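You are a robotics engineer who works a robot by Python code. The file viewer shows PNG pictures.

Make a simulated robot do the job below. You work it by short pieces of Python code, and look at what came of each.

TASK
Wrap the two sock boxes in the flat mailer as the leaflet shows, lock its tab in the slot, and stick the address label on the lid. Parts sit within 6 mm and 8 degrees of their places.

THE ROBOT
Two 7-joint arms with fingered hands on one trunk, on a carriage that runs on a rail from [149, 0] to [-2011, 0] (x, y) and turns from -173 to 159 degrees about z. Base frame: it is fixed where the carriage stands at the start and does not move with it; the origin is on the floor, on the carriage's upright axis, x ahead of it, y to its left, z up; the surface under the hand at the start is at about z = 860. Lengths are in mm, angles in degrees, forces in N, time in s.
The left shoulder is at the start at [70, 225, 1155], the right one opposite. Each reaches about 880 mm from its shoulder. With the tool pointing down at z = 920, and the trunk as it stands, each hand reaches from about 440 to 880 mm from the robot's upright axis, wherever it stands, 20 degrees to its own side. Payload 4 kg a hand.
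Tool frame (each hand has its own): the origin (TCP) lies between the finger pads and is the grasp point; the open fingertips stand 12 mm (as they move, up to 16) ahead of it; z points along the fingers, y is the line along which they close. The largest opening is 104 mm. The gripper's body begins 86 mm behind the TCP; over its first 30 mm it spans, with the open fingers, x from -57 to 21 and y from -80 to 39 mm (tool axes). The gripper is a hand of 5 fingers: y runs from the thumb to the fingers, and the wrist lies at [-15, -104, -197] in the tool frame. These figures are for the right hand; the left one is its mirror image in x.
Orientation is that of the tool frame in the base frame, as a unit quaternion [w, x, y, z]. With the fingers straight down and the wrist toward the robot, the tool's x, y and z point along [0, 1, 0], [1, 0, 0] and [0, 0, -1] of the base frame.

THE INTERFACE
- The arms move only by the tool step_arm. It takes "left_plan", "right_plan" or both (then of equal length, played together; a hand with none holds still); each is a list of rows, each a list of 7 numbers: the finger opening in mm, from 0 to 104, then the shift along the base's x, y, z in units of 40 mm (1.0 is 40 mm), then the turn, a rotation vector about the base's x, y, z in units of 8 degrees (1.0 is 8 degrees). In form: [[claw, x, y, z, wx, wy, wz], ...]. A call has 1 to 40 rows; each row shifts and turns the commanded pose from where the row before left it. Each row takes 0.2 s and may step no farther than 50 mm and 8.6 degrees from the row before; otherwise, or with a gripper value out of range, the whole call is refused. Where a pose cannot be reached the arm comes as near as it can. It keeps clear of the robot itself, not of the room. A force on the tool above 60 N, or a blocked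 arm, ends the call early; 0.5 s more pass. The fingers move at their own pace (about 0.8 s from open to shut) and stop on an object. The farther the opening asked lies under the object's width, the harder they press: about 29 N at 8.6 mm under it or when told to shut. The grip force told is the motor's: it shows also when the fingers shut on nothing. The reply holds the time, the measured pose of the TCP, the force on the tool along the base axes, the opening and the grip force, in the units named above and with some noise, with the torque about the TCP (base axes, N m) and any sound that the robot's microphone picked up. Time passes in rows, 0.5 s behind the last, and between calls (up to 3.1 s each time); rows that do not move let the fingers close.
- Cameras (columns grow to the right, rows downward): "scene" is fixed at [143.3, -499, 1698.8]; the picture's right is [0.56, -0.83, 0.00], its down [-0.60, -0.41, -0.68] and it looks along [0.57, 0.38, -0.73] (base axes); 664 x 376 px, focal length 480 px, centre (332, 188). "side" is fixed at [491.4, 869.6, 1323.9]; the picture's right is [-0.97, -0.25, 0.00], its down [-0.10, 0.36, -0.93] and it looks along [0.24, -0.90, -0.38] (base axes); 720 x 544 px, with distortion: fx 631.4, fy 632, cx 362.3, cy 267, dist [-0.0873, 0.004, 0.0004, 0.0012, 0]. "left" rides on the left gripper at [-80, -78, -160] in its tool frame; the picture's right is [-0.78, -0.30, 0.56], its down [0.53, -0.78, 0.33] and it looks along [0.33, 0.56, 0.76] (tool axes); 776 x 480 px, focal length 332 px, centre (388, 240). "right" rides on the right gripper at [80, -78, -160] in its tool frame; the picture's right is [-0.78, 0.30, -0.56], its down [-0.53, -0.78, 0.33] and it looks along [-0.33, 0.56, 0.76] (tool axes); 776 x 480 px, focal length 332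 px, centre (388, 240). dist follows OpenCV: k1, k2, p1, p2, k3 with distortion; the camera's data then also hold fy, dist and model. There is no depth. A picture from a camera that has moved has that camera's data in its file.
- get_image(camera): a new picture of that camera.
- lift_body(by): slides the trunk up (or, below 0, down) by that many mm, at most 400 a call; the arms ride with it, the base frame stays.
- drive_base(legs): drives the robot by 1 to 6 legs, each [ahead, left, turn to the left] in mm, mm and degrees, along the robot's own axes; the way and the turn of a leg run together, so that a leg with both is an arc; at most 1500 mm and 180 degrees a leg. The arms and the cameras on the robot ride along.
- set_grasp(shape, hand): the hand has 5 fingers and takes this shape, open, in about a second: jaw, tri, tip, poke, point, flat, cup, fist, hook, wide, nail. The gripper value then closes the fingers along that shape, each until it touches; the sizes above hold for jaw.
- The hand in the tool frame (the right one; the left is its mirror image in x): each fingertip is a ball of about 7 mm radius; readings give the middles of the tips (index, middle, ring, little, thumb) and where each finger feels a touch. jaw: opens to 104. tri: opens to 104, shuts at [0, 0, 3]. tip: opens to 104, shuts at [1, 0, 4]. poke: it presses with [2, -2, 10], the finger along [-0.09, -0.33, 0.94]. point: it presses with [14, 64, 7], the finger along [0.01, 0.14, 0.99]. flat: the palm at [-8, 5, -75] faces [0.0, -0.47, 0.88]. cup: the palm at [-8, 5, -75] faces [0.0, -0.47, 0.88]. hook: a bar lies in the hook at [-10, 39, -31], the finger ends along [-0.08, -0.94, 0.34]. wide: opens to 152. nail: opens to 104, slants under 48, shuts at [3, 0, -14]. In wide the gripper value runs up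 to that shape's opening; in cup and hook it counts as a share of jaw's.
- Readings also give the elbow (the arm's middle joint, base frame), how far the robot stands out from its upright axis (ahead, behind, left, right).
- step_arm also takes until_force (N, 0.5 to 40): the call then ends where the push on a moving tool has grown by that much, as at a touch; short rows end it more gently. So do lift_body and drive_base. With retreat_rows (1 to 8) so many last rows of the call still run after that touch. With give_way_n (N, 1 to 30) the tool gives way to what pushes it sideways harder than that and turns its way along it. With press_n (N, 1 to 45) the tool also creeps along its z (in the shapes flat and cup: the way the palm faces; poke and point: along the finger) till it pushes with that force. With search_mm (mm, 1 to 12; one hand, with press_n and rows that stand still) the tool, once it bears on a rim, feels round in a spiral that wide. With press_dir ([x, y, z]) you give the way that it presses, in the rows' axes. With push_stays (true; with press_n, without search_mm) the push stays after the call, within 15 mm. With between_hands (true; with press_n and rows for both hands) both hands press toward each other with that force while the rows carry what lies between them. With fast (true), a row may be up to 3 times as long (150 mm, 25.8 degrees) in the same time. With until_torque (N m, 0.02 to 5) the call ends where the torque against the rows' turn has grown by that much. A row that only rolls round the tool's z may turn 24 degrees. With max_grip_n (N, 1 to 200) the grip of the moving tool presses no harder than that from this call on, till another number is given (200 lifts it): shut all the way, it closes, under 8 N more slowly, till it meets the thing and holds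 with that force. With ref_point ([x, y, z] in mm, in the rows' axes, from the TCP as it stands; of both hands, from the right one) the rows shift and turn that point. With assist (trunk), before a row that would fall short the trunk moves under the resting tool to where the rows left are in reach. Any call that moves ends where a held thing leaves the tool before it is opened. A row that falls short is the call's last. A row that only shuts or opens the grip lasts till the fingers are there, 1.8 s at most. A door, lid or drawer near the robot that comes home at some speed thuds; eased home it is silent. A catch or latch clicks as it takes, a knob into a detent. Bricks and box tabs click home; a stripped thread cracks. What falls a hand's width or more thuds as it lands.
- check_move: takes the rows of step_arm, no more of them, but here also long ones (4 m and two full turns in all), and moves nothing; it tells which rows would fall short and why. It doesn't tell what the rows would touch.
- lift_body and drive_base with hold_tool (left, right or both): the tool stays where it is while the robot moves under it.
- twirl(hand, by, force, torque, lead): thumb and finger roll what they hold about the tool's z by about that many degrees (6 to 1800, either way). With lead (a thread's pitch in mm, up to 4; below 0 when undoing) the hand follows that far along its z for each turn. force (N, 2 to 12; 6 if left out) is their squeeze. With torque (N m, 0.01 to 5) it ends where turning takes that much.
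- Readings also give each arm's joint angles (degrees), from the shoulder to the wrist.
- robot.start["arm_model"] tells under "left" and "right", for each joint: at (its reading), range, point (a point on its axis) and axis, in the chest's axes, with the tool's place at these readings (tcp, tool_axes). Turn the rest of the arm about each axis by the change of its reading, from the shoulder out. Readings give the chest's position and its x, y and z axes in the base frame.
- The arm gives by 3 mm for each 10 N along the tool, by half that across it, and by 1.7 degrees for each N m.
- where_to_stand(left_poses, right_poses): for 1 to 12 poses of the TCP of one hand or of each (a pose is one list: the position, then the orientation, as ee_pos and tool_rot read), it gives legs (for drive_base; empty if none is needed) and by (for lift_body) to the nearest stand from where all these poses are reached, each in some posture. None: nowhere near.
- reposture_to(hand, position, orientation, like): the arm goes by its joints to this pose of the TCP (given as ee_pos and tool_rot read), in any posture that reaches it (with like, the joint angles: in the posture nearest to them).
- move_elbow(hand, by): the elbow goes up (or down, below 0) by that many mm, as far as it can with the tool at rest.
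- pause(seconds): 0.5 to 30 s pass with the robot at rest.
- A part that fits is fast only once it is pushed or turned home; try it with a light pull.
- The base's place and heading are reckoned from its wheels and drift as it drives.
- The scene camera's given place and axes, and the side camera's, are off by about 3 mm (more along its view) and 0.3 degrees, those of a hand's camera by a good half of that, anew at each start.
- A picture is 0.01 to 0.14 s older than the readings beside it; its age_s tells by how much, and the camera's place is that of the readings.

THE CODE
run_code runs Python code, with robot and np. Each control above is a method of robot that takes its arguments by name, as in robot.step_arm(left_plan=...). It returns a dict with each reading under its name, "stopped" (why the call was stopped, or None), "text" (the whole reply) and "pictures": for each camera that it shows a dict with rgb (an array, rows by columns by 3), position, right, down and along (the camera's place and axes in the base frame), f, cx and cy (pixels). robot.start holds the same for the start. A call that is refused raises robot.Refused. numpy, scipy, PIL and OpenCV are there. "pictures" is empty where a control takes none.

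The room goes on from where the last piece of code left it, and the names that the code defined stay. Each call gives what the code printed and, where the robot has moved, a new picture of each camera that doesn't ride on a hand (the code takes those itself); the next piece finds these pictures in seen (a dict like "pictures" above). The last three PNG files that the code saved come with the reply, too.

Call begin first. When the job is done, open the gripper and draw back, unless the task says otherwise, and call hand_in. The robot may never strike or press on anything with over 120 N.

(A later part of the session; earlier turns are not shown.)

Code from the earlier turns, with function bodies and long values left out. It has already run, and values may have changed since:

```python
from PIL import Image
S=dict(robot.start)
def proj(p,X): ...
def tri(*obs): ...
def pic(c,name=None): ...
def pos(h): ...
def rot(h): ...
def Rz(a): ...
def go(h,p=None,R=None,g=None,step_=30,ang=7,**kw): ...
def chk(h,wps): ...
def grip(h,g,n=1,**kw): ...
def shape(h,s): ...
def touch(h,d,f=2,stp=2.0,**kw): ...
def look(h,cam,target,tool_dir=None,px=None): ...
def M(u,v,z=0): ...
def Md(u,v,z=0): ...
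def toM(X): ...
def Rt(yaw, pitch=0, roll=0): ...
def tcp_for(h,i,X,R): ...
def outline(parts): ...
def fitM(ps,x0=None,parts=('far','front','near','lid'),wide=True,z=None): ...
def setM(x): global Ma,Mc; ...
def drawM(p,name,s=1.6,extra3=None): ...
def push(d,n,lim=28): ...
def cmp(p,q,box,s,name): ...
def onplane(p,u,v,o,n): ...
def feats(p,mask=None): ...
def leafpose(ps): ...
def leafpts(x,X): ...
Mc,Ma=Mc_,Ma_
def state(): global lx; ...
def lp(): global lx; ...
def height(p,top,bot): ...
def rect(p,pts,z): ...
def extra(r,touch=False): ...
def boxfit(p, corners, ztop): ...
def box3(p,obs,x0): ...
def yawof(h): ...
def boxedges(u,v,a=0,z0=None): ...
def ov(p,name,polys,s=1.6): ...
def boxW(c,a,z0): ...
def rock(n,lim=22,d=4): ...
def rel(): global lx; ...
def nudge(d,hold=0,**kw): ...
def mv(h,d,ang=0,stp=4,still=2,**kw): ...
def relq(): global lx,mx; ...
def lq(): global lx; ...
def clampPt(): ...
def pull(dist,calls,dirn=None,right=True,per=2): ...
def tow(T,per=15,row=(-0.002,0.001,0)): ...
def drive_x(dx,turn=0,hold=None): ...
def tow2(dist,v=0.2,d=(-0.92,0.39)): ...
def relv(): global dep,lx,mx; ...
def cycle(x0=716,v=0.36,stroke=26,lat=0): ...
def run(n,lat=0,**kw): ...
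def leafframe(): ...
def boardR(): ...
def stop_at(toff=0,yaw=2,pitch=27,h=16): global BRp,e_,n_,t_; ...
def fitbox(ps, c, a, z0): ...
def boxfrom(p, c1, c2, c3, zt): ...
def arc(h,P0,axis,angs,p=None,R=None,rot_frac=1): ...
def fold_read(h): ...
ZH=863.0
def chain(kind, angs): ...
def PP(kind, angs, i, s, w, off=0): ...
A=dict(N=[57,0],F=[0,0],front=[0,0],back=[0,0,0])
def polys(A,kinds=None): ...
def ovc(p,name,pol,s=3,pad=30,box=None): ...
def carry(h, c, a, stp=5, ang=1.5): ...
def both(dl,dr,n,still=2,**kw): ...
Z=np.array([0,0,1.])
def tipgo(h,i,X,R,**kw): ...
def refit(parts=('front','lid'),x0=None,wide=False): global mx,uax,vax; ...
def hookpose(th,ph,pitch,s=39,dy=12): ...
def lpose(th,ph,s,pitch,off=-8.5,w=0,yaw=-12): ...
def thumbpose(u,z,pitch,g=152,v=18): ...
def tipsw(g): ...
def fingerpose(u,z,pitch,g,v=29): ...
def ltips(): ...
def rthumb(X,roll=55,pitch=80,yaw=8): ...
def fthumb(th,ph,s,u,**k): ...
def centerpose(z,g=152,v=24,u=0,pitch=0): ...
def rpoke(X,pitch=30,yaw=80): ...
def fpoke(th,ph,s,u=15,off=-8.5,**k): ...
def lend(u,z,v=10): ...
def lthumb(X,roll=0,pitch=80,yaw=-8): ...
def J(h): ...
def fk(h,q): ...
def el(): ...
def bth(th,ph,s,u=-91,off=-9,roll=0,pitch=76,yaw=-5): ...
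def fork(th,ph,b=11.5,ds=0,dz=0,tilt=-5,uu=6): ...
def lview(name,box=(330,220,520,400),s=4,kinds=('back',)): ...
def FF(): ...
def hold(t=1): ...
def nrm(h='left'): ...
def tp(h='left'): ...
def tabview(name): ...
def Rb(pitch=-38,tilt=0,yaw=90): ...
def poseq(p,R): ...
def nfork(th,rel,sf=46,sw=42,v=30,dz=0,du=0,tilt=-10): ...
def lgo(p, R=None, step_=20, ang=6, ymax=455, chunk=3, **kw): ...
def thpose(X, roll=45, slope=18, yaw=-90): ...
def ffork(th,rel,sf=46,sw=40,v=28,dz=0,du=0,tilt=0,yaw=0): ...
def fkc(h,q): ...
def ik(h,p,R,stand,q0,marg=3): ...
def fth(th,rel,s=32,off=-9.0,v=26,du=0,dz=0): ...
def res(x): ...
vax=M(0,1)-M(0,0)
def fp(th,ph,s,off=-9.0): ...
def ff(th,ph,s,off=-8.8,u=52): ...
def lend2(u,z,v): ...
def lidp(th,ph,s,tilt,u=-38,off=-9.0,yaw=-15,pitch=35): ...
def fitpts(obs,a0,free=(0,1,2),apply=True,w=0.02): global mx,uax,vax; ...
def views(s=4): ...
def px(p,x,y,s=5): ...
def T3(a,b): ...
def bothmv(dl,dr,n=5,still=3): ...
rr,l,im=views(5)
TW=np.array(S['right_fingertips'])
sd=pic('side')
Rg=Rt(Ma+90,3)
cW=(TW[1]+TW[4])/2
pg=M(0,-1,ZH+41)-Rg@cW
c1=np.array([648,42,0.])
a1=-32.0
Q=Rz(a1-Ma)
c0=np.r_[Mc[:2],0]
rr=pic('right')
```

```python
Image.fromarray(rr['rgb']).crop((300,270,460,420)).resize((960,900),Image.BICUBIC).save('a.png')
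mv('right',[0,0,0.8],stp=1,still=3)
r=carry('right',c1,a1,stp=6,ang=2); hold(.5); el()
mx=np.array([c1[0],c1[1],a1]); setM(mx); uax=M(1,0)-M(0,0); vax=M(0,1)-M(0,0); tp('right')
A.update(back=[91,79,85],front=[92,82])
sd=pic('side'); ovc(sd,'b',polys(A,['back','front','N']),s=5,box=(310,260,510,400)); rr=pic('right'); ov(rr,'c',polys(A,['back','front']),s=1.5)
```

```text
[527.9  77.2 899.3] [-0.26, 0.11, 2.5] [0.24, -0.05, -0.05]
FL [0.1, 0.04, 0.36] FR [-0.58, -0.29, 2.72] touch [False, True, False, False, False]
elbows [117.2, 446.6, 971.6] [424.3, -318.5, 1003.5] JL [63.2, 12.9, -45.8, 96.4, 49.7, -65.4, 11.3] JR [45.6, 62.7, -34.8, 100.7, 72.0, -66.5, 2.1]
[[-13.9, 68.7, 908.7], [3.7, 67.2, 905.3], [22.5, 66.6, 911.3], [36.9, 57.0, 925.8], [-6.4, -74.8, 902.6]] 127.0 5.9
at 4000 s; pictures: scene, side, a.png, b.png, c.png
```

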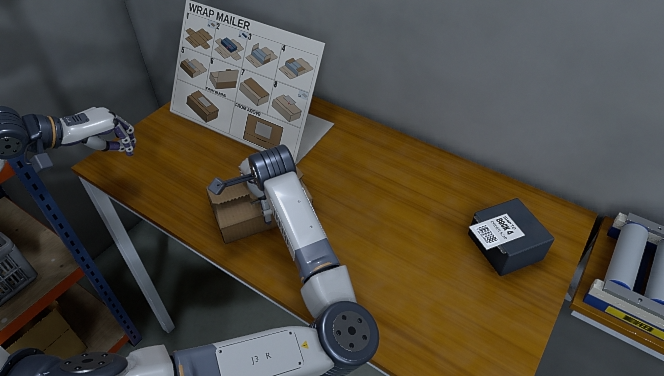

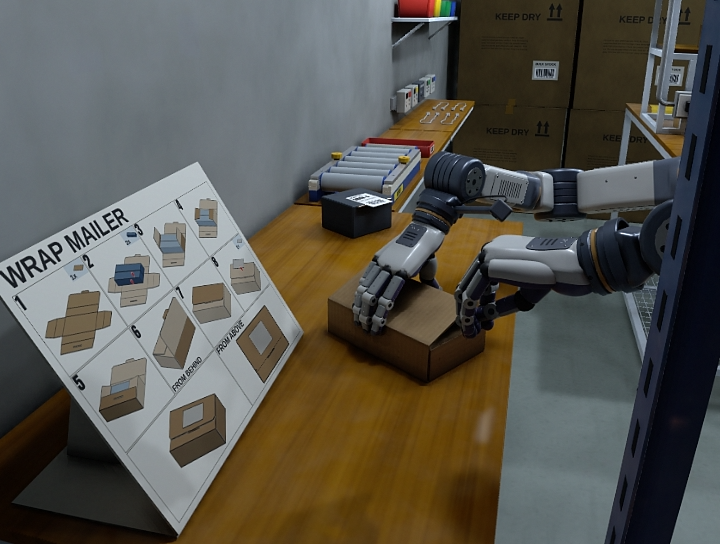

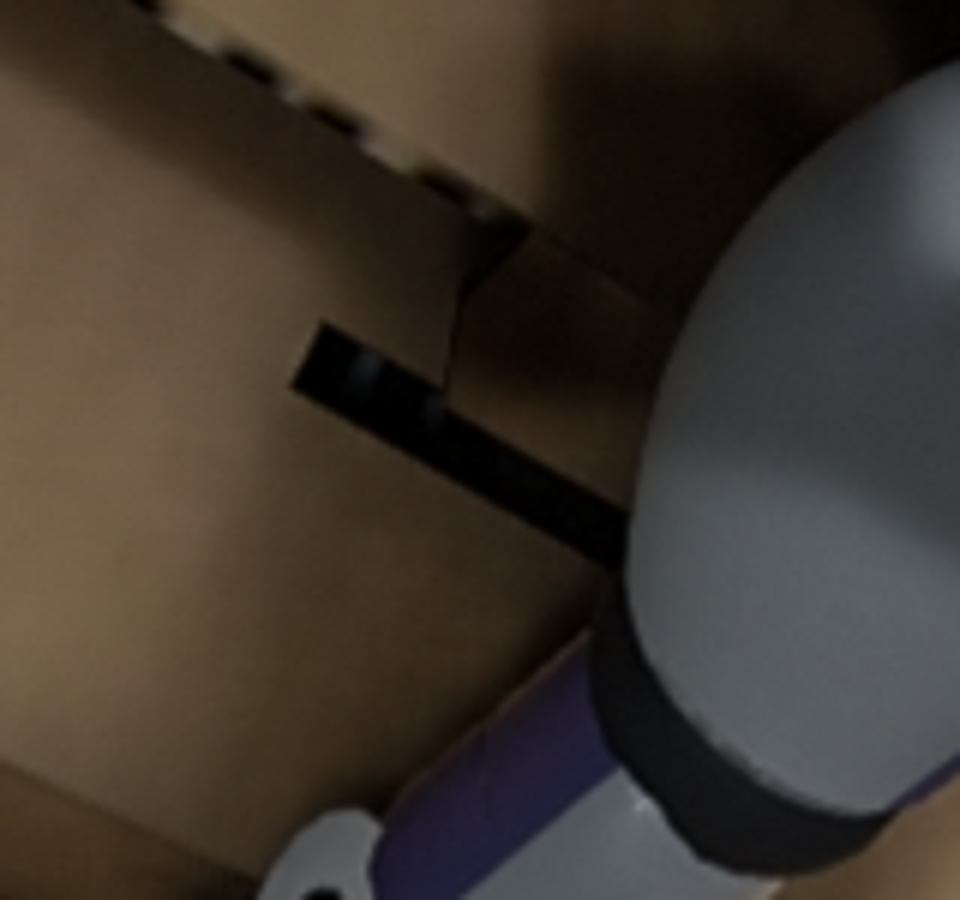

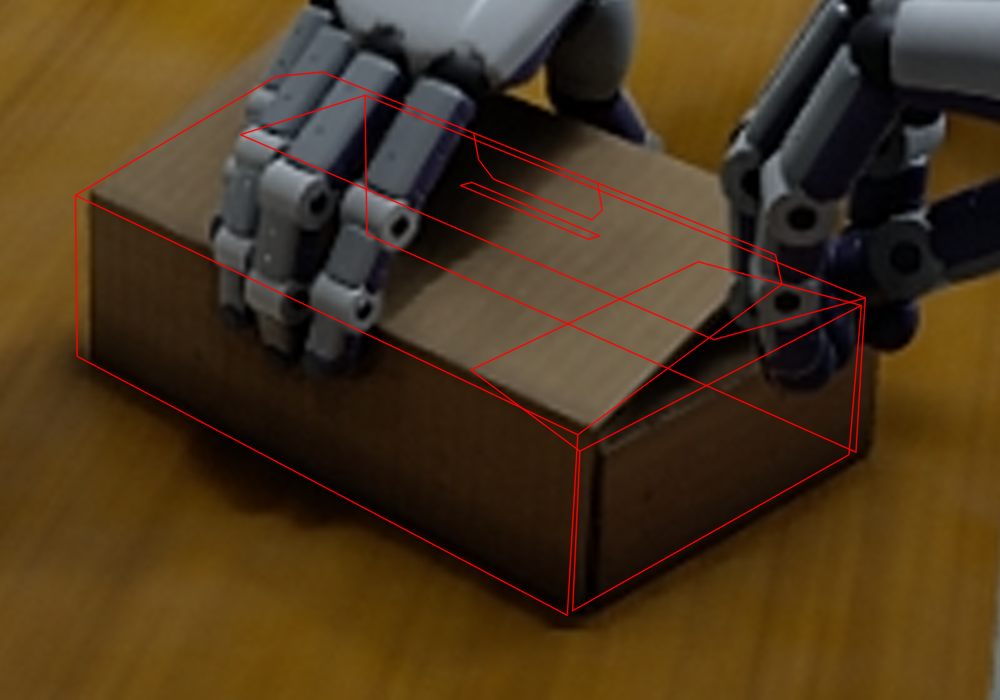

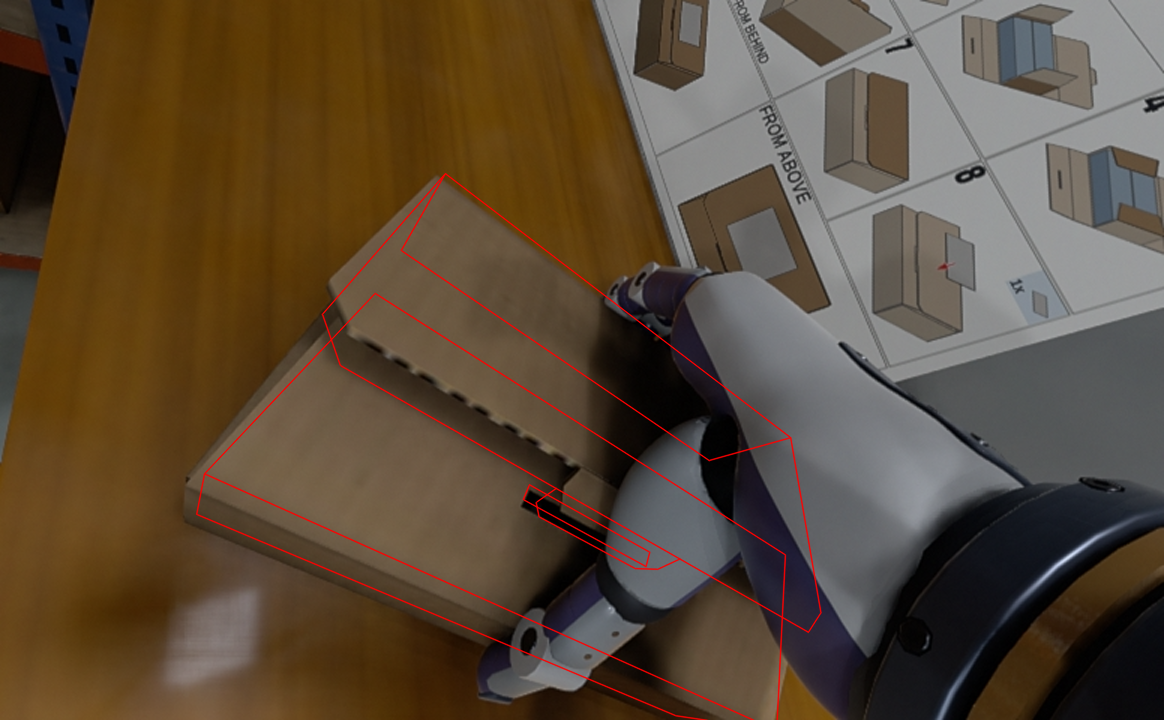

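```python
sc=pic('scene')
obs=[(sd,lambda a:M(101.5,65,ZH-1),(310+91/5,260+361/5)),(sd,lambda a:M(-101.5,65,ZH-1),(310+586/5,260+616/5)),(rr,lambda a:M(-101.5,-65,ZH-1),(183/1.5,521/1.5)),(rr,lambda a:M(-101.5,64.5,ZH+55.5),(437/1.5,177/1.5))]
fitpts(obs[2:],[],free=(0,1)); print(mx)
lgo(pos('left')+[0,0,0.1]); grip('left',30,2); grip('left',0,3); TL=np.array(S['left_fingertips']); print(TL)
def lid2(th,ph,s,off=-9.5,u=-78,tilt=3,yaw=-18): return lidp(th,ph,s,tilt,u=u,off=off,yaw=yaw,pitch=35)
W=[lid2(91,70,72,off=-70,u=-110),lid2(91,70,72,off=-22)]
chk('left',W+[lid2(90,90,72)])
lgo(W,step_=15,chunk=4)
rr=pic('right'); l=pic('left'); A.update(back=[91,70,82],front=[91,72]); ov(l,'b',polys(A,['back','front']),s=1.5); ov(rr,'c',polys(A,['back','front']),s=1.5)
```

```text
fit [-2.7 -1.3] res [-0.8  2.4  3.  -4.3]
[645.3  40.7 -32. ]
elbows [117.2, 446.6, 971.6] [424.3, -318.5, 1003.5] JL [63.2, 12.9, -45.8, 96.4, 49.7, -65.4, 11.3] JR [45.6, 62.7, -34.8, 100.7, 72.0, -66.5, 2.1]
[[ -7.    3.    3.9]
 [ 11.    1.6   2.7]
 [ 28.5   4.2  -0.2]
 [ 43.    6.1 -12.1]
 [  1.1   0.2   1.6]]
every row is in reach
left fingertips at the last pose, as now bent (base frame): [[575.0, 75.0, 928.0], [588.0, 89.0, 928.0], [601.0, 99.0, 933.0], [608.0, 113.0, 944.0], [578.0, 84.0, 928.0]]
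elbows [180.0, 378.1, 994.9] [425.3, -321.2, 1007.4] JL [68.9, -2.2, -63.9, 68.6, 91.9, -40.4, -36.2] JR [45.7, 62.7, -34.9, 100.6, 71.9, -66.6, 2.2]
at 4009 s; pictures: scene, side, b.png, c.png
```

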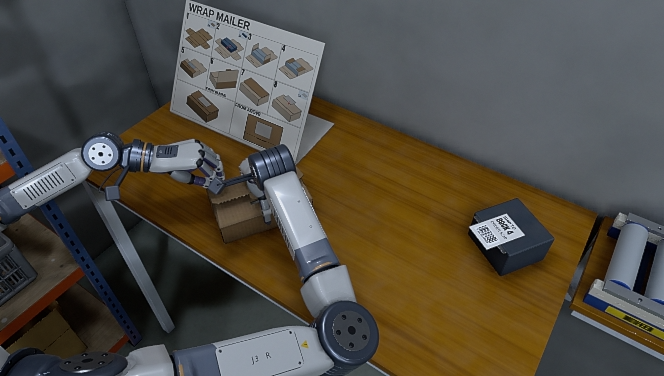

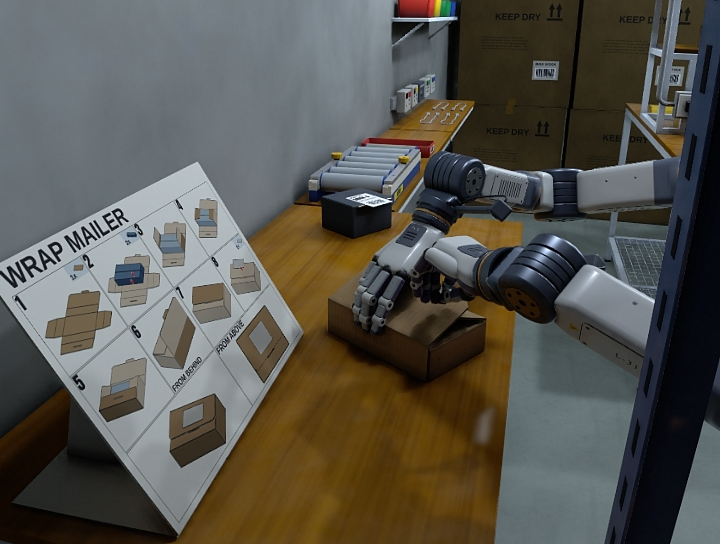

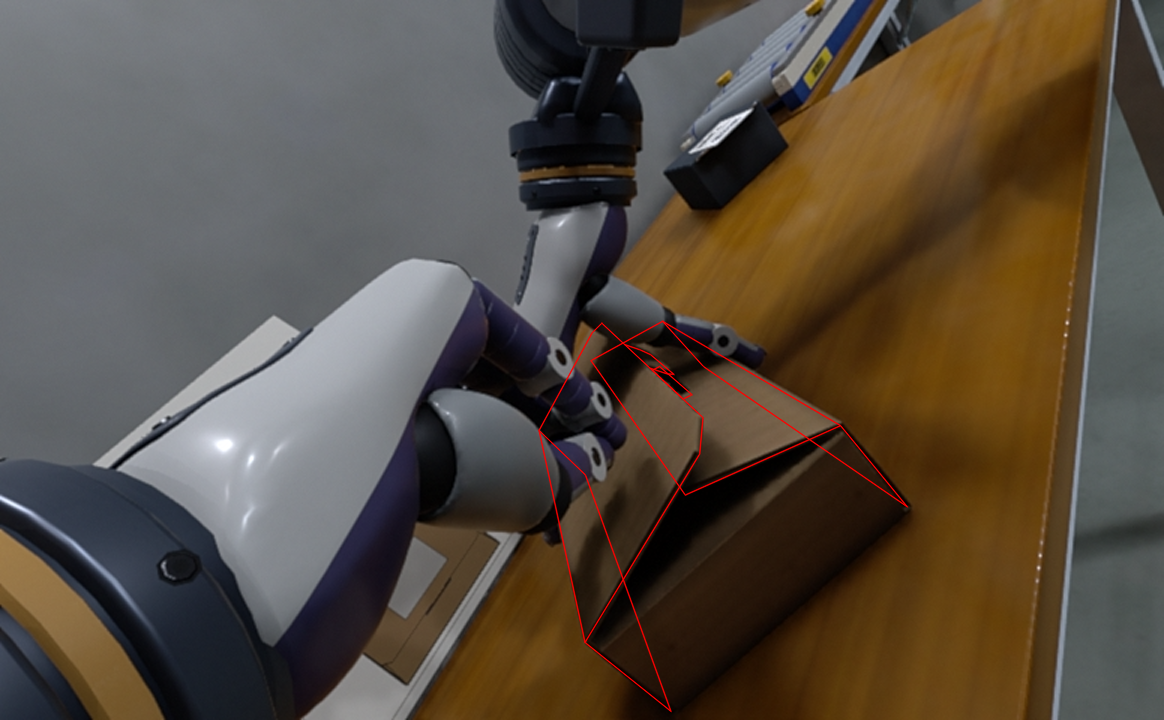

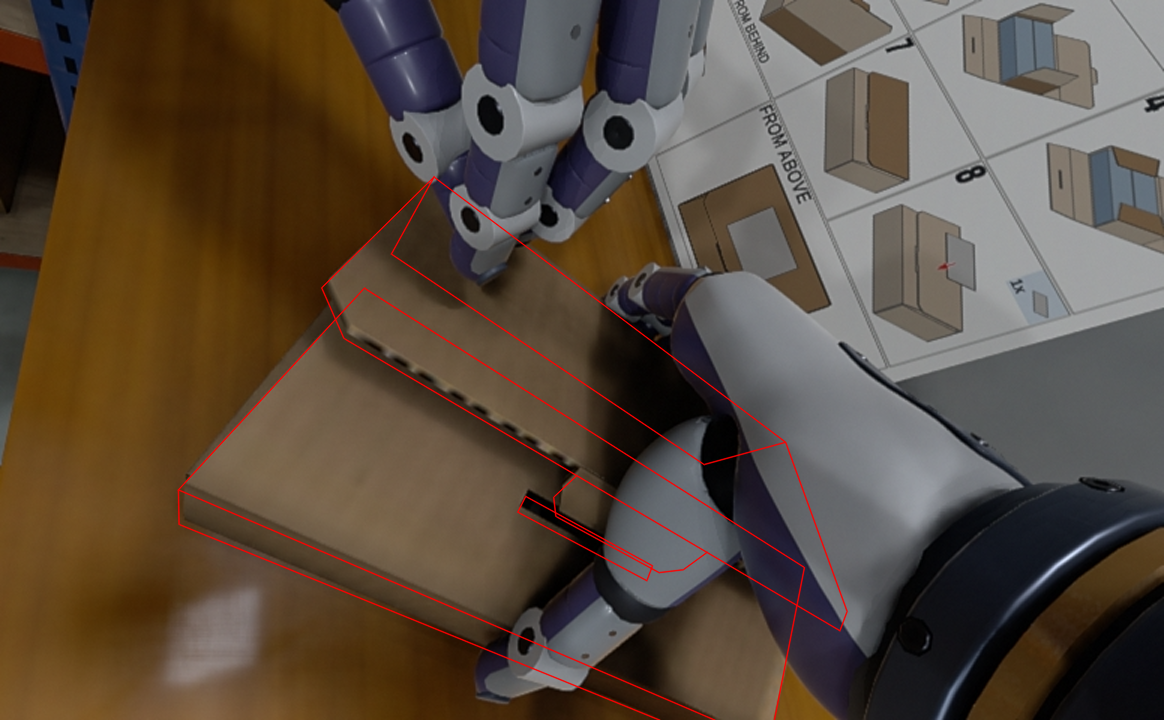

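```python
grip('right',134,4); tp('right')
go('left',*lid2(90,72,72),step_=3); mv('left',-4*Z,stp=1,still=3)
def views(s=6,w=55,h=45,P=None):
    rr=pic('right'); l=pic('left'); P=M(-15,-32,ZH+60) if P is None else P; ims=[]; global VB; VB=[]
    for p in (rr,l):
        cc=proj(p,[P])[0]; box=(int(cc[0]-w),int(cc[1]-h),int(cc[0]+w),int(cc[1]+h)); VB.append((p,box[0],box[1],s,2*w*s))
        a=np.array(Image.fromarray(p['rgb']).crop(box).resize((2*w*s,2*h*s),Image.BICUBIC)).astype(float); ims.append(np.clip(a*150/np.percentile(a,85),0,255).astype(np.uint8))
    return rr,l,np.hstack(ims)
def T3(a,b):
    (p0,x0,y0,s,wd),(p1,x1,y1,_,_)=VB; X,e=tri((p0,x0+a[0]/s,y0+a[1]/s),(p1,x1+(b[0]-wd)/s,y1+b[1]/s)); return np.round(np.r_[toM(X)[:2],X[2]-ZH,np.max(e)],1)
rr,l,im=views(); Image.fromarray(im).save('a.png'); ov(l,'b',polys(A,['back','front']),s=1.5)
```

```text
[[-11.9, 75.8, 910.2], [5.7, 73.2, 908.3], [23.4, 75.2, 912.0], [38.5, 63.9, 927.5], [-4.7, -76.1, 905.4]] 134.6 0.0
[580.2  87.7 947.2] [0.4, 0.7, 1.9] [0.01, 0.0, 0.02]
at 4014 s; pictures: scene, side, a.png, b.png
```

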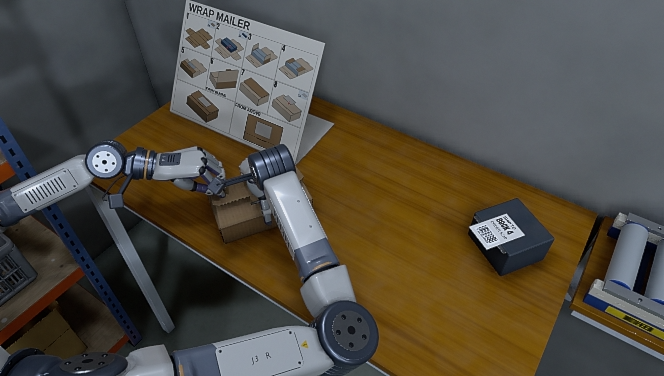

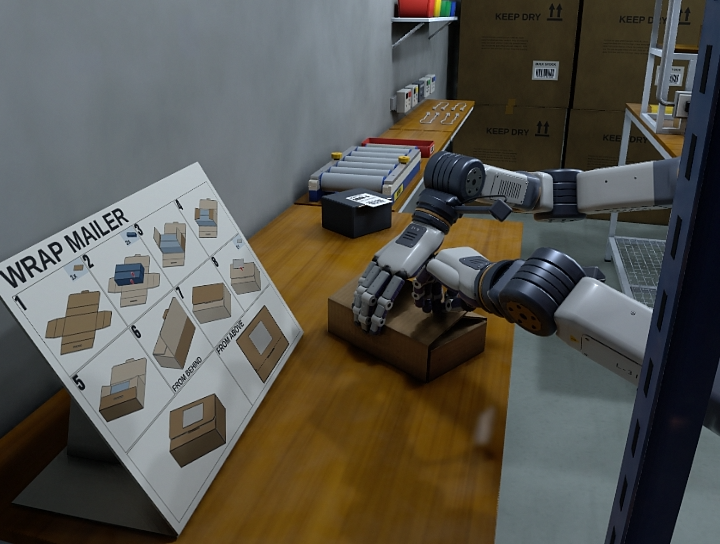

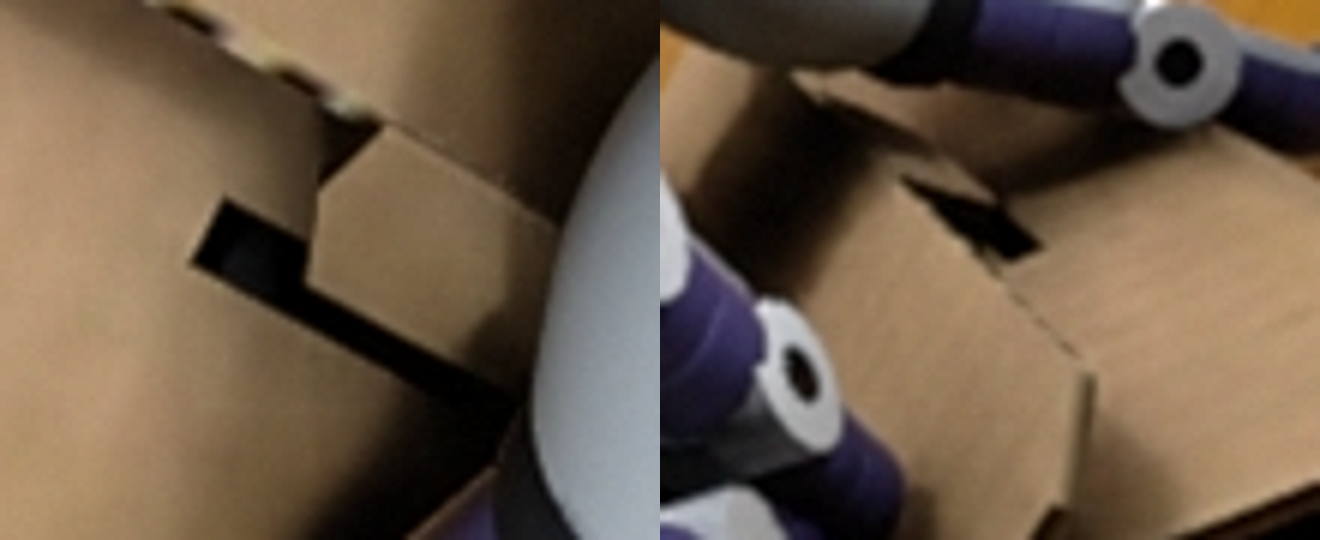

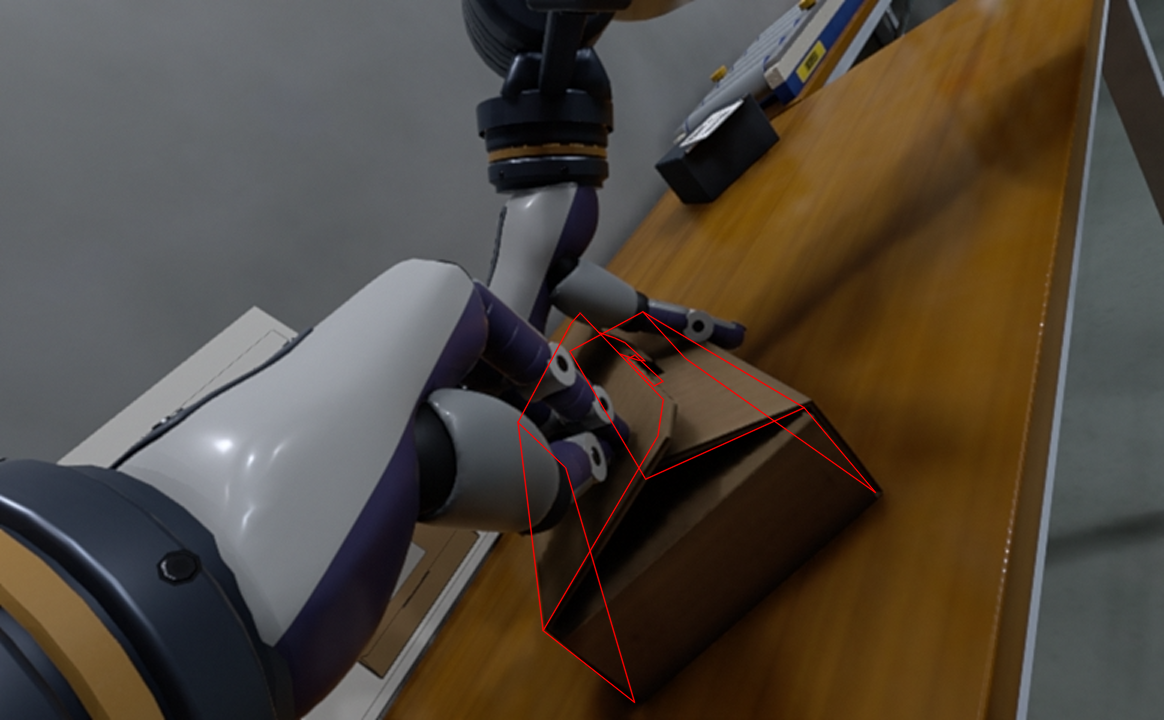

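```python
print('tip',T3((305,282),(1000,205)),'slot front',T3((190,263),(1044,243)),'slot back',T3((226,197),(1005,265)),'root',T3((388,122),(902,177)))
```

```text
tip [-22.3 -37.6  69.8   0.2] slot front [-28.8 -38.3  64.8   0.1] slot back [-28.3 -33.1  65.9   0.1] root [-27.1 -30.8  83.4   0.4]
at 4014 s; pictures: none, as the robot has not moved
```

```python
mv('right',-2.5*vax,stp=1,still=3)
mv('left',-5*Z,stp=1,still=3)
rr,l,im=views(); Image.fromarray(im).save('a.png')
```

```text
[641.6  41.7 901.4] [0.74, 1.98, 2.12] [-0.01, 0.0, 0.03]
[578.7  88.9 943.5] [-0.22, 0.08, 2.83] [-0.07, 0.0, 0.0]
at 4017 s; pictures: scene, side, a.png
```

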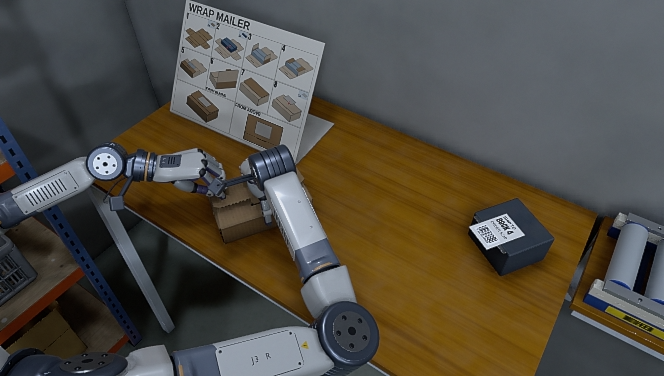

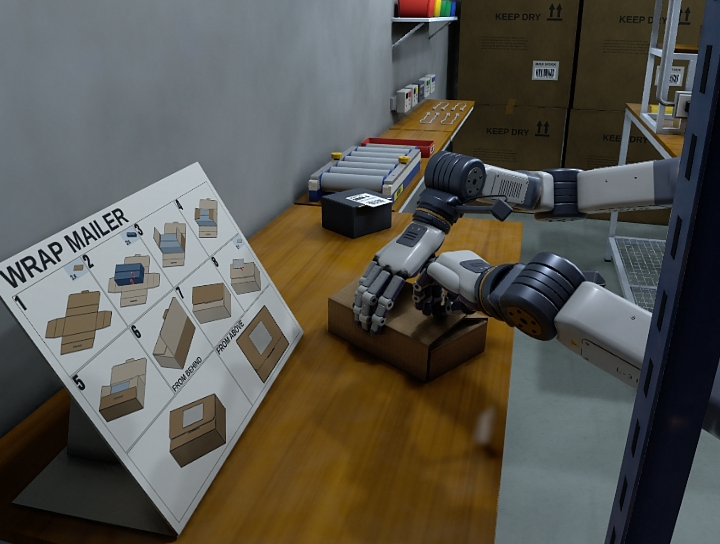

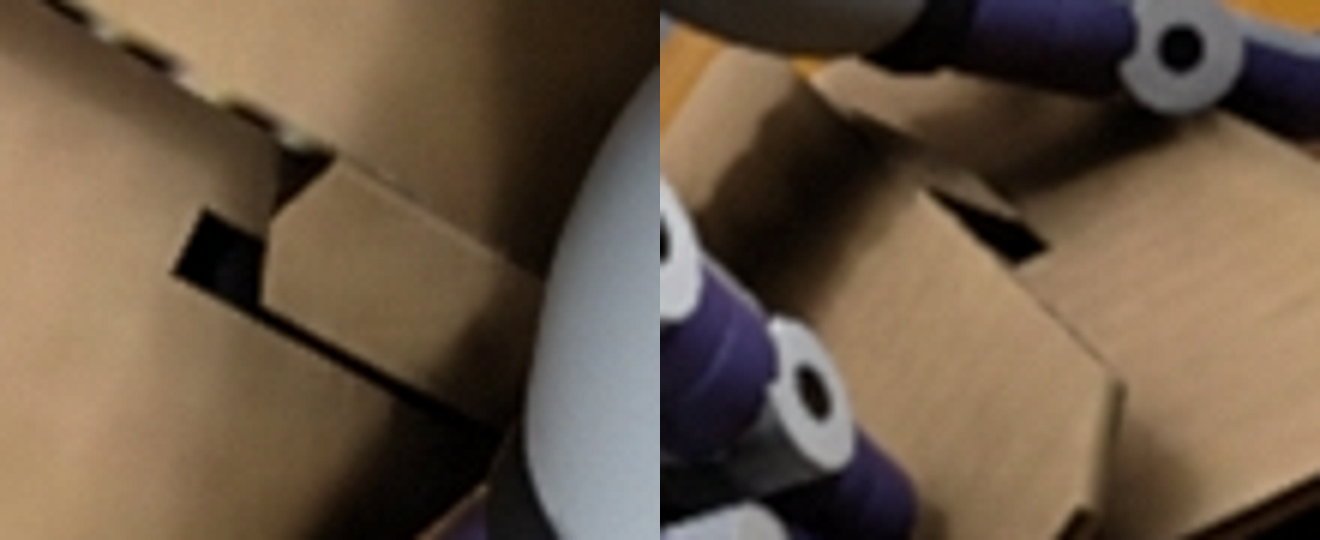

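```python
print('tip',T3((260,303),(1020,222)),'slot front',T3((171,273),(1050,245)))
grip('right',138,4); tp('right'); FF()
rr,l,im=views(); Image.fromarray(im).save('a.png')
```

```text
tip [-22.6 -38.8  65.7   0.2] slot front [-29.  -39.2  63.6   0.1]
[[-10.6, 72.6, 912.4], [8.1, 70.4, 909.3], [23.4, 71.0, 912.1], [38.8, 62.0, 929.0], [-4.0, -83.6, 908.4]] 137.9 0.1
FL [-0.47, -0.05, 2.46] FR [0.25, 0.55, 0.7] touch [False, True, False, False, False]
at 4018 s; pictures: scene, side, a.png
```

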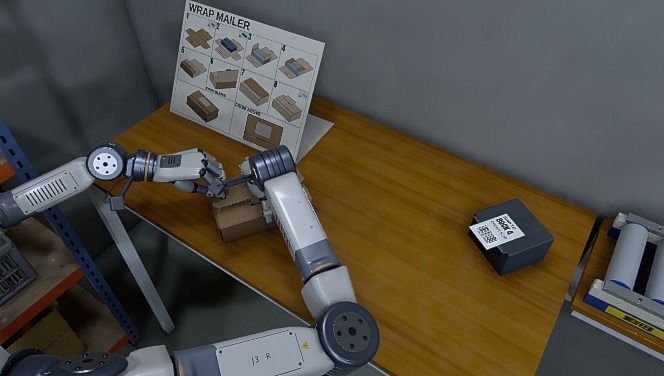

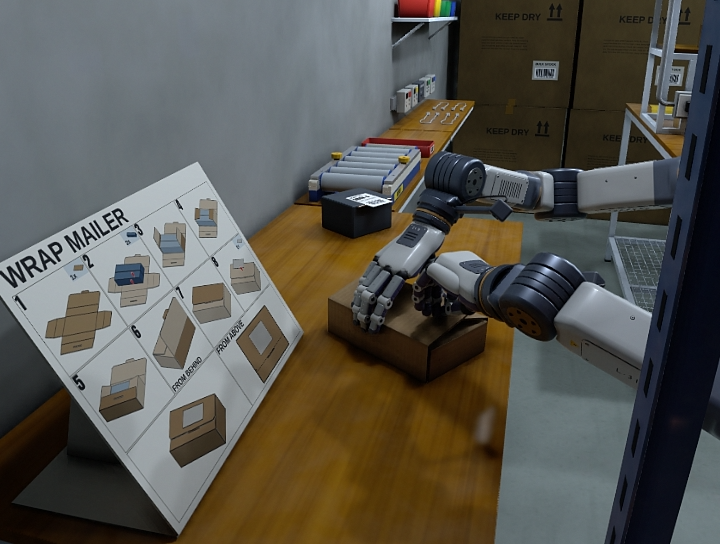

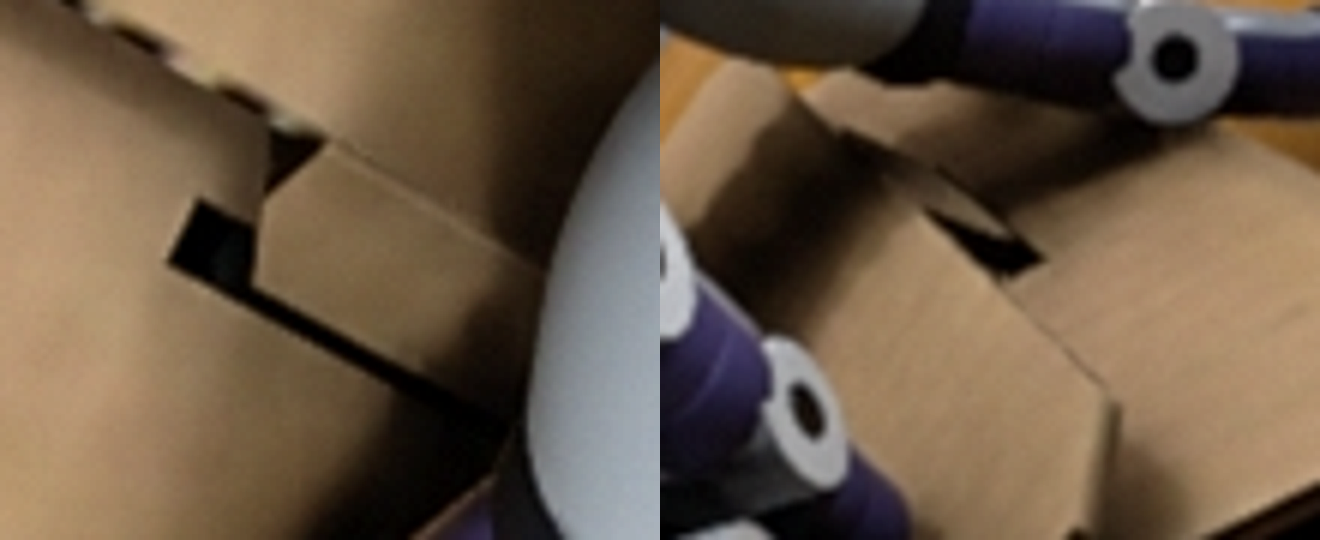

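```python
mv('left',-4*Z,stp=1,still=3)
rr,l,im=views(); Image.fromarray(im).save('a.png')
mv('left',-4*Z,stp=1,still=3)
rr,l,im=views(); Image.fromarray(im).save('b.png')
```

```text
[580.3  89.8 939.1] [0.74, 0.43, 2.98] [-0.02, 0.02, 0.02]
[578.9  88.1 935. ] [-0.59, 1.13, 3.59] [0.02, -0.03, -0.01]
at 4022 s; pictures: scene, side, a.png, b.png
```

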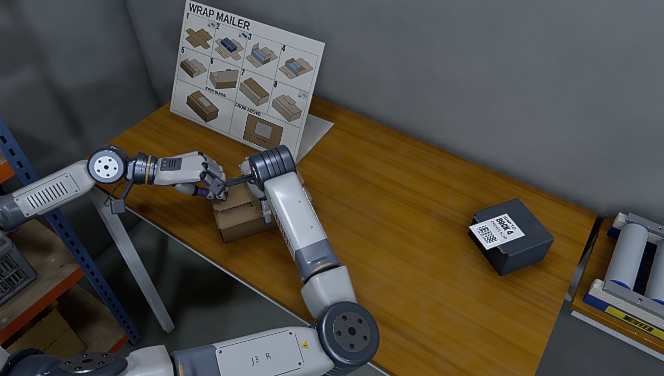

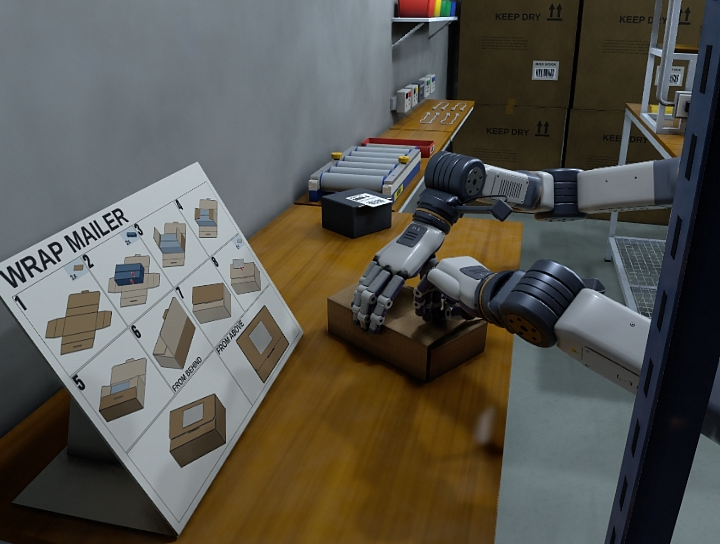

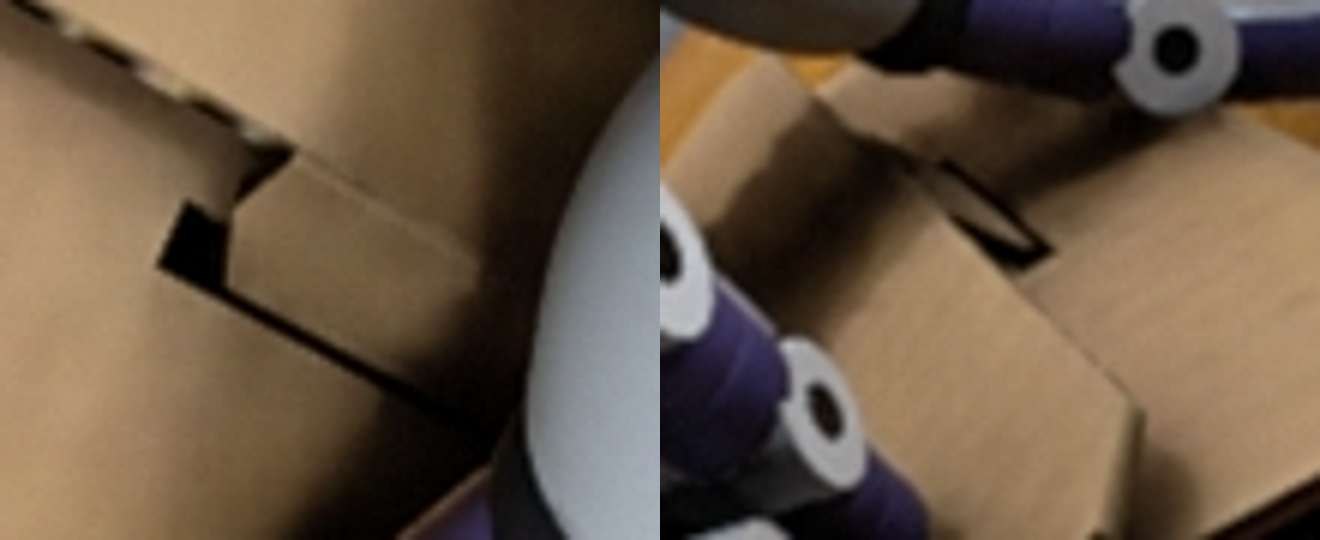

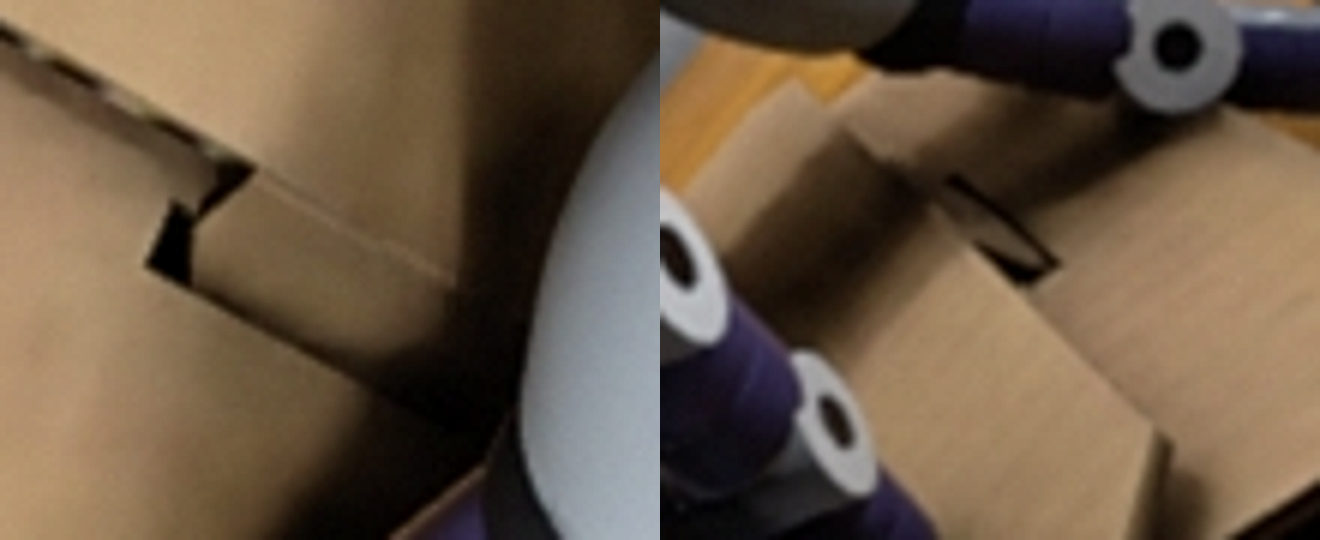

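```python
for i in range(7):
    mv('left',-2*Z,stp=1,still=3)
    if S['left_mean force'][2]>13: break
tp(); rr,l,im=views(); Image.fromarray(im).save('a.png'); A.update(back=[90,90,88],front=[90,90]); ov(l,'b',polys(A,['back','front','N']),s=1.5)
```

```text
[579.2  87.8 934. ] [0.19, -1.43, 4.55] [-0.01, -0.03, -0.02]
   > heard: click
[578.9  89.1 933.3] [-1.26, 0.45, 5.07] [-0.03, 0.02, -0.01]
[579.1  89.8 931.8] [-1.04, 0.34, 5.81] [-0.04, -0.01, 0.04]
[578.8  86.7 930.2] [-2.14, -0.94, 7.0] [-0.03, -0.02, 0.0]
[579.4  86.3 928.6] [-2.03, -0.81, 7.91] [-0.07, 0.0, 0.0]
[578.9  87.4 927.9] [-1.01, -0.68, 8.87] [-0.03, -0.06, 0.0]
[578.8  87.5 925.9] [-0.03, -0.22, 10.91] [-0.05, -0.06, 0.01]
[[-77.6, -4.3, 923.2], [-72.1, 14.1, 925.4], [-73.0, 30.4, 928.0], [-73.1, 45.4, 939.1], [-79.6, 5.4, 927.3]] 0.0 4.6
at 4032 s; pictures: scene, side, a.png, b.png
```

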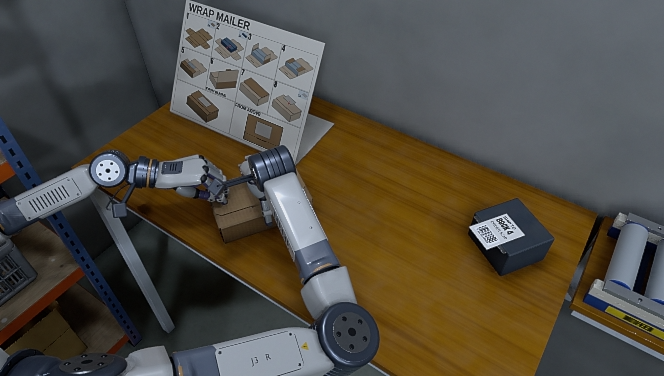

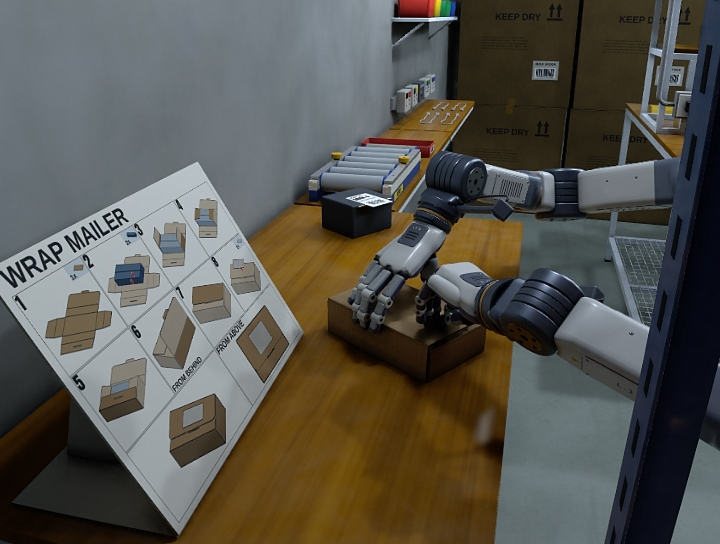

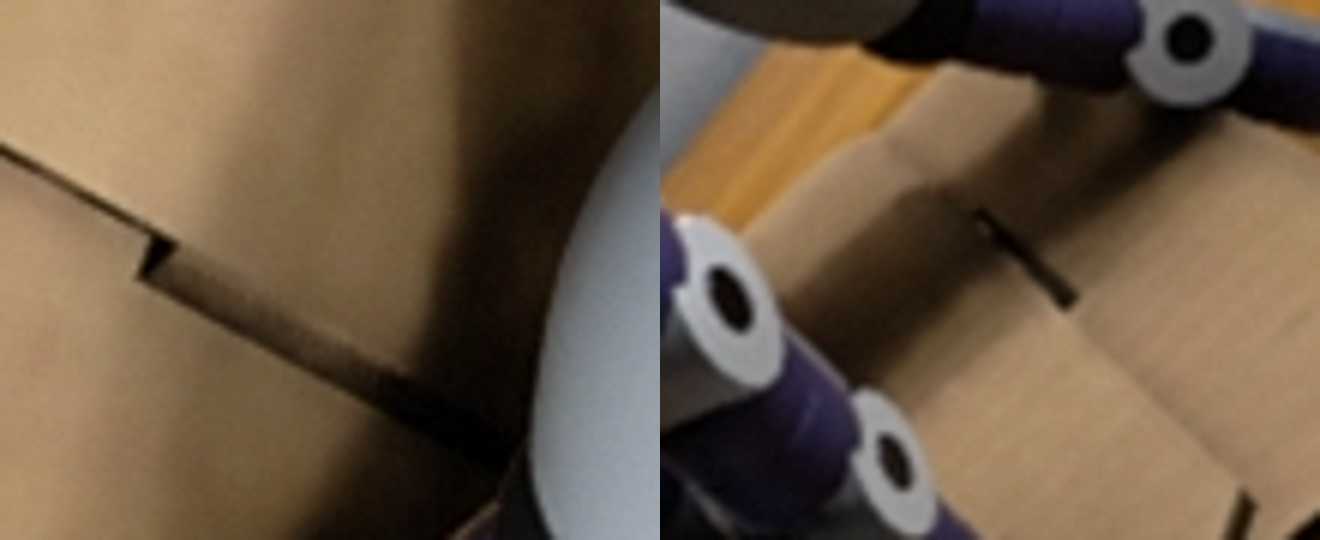

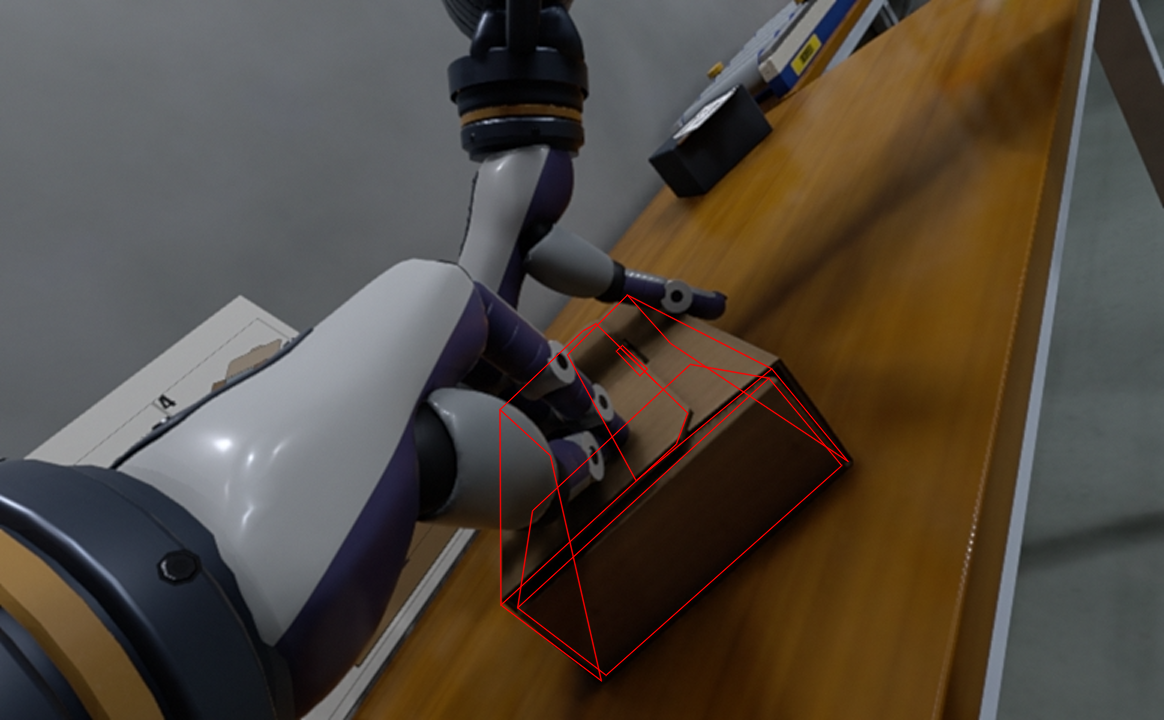

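```python
grip('right',152,3,max_grip_n=200)
mv('right',[0,0,30],stp=5,still=0); go('right',pos('right')+[0,0,45],step_=15)
go('right',M(30,-130,ZH+150),Rt(Ma+90,20),step_=20); el()
shape('right','jaw'); hold(20)
sd=pic('side'); ovc(sd,'a',polys(A),s=5,box=(310,260,510,400)); rr=pic('right'); ov(rr,'b',polys(A),s=1.5); sc=pic('scene'); ovc(sc,'c',polys(A),s=6,box=(190,150,320,260))
```

```text
[641.1  40.7 929.5] [-0.11, -0.1, 0.28] [-0.01, -0.02, 0.01]
elbows [173.2, 380.7, 980.2] [290.7, -447.7, 1189.3] JL [66.4, -1.5, -67.6, 68.5, 94.6, -35.6, -40.3] JR [41.6, 108.4, -43.1, 114.3, 124.1, -29.9, -26.0]
FL [0.07, -0.04, 11.0] FR [-0.03, 0.03, 0.02] touch [False, True, False, False, False]
at 4062 s; pictures: scene, side, a.png, b.png, c.png
```

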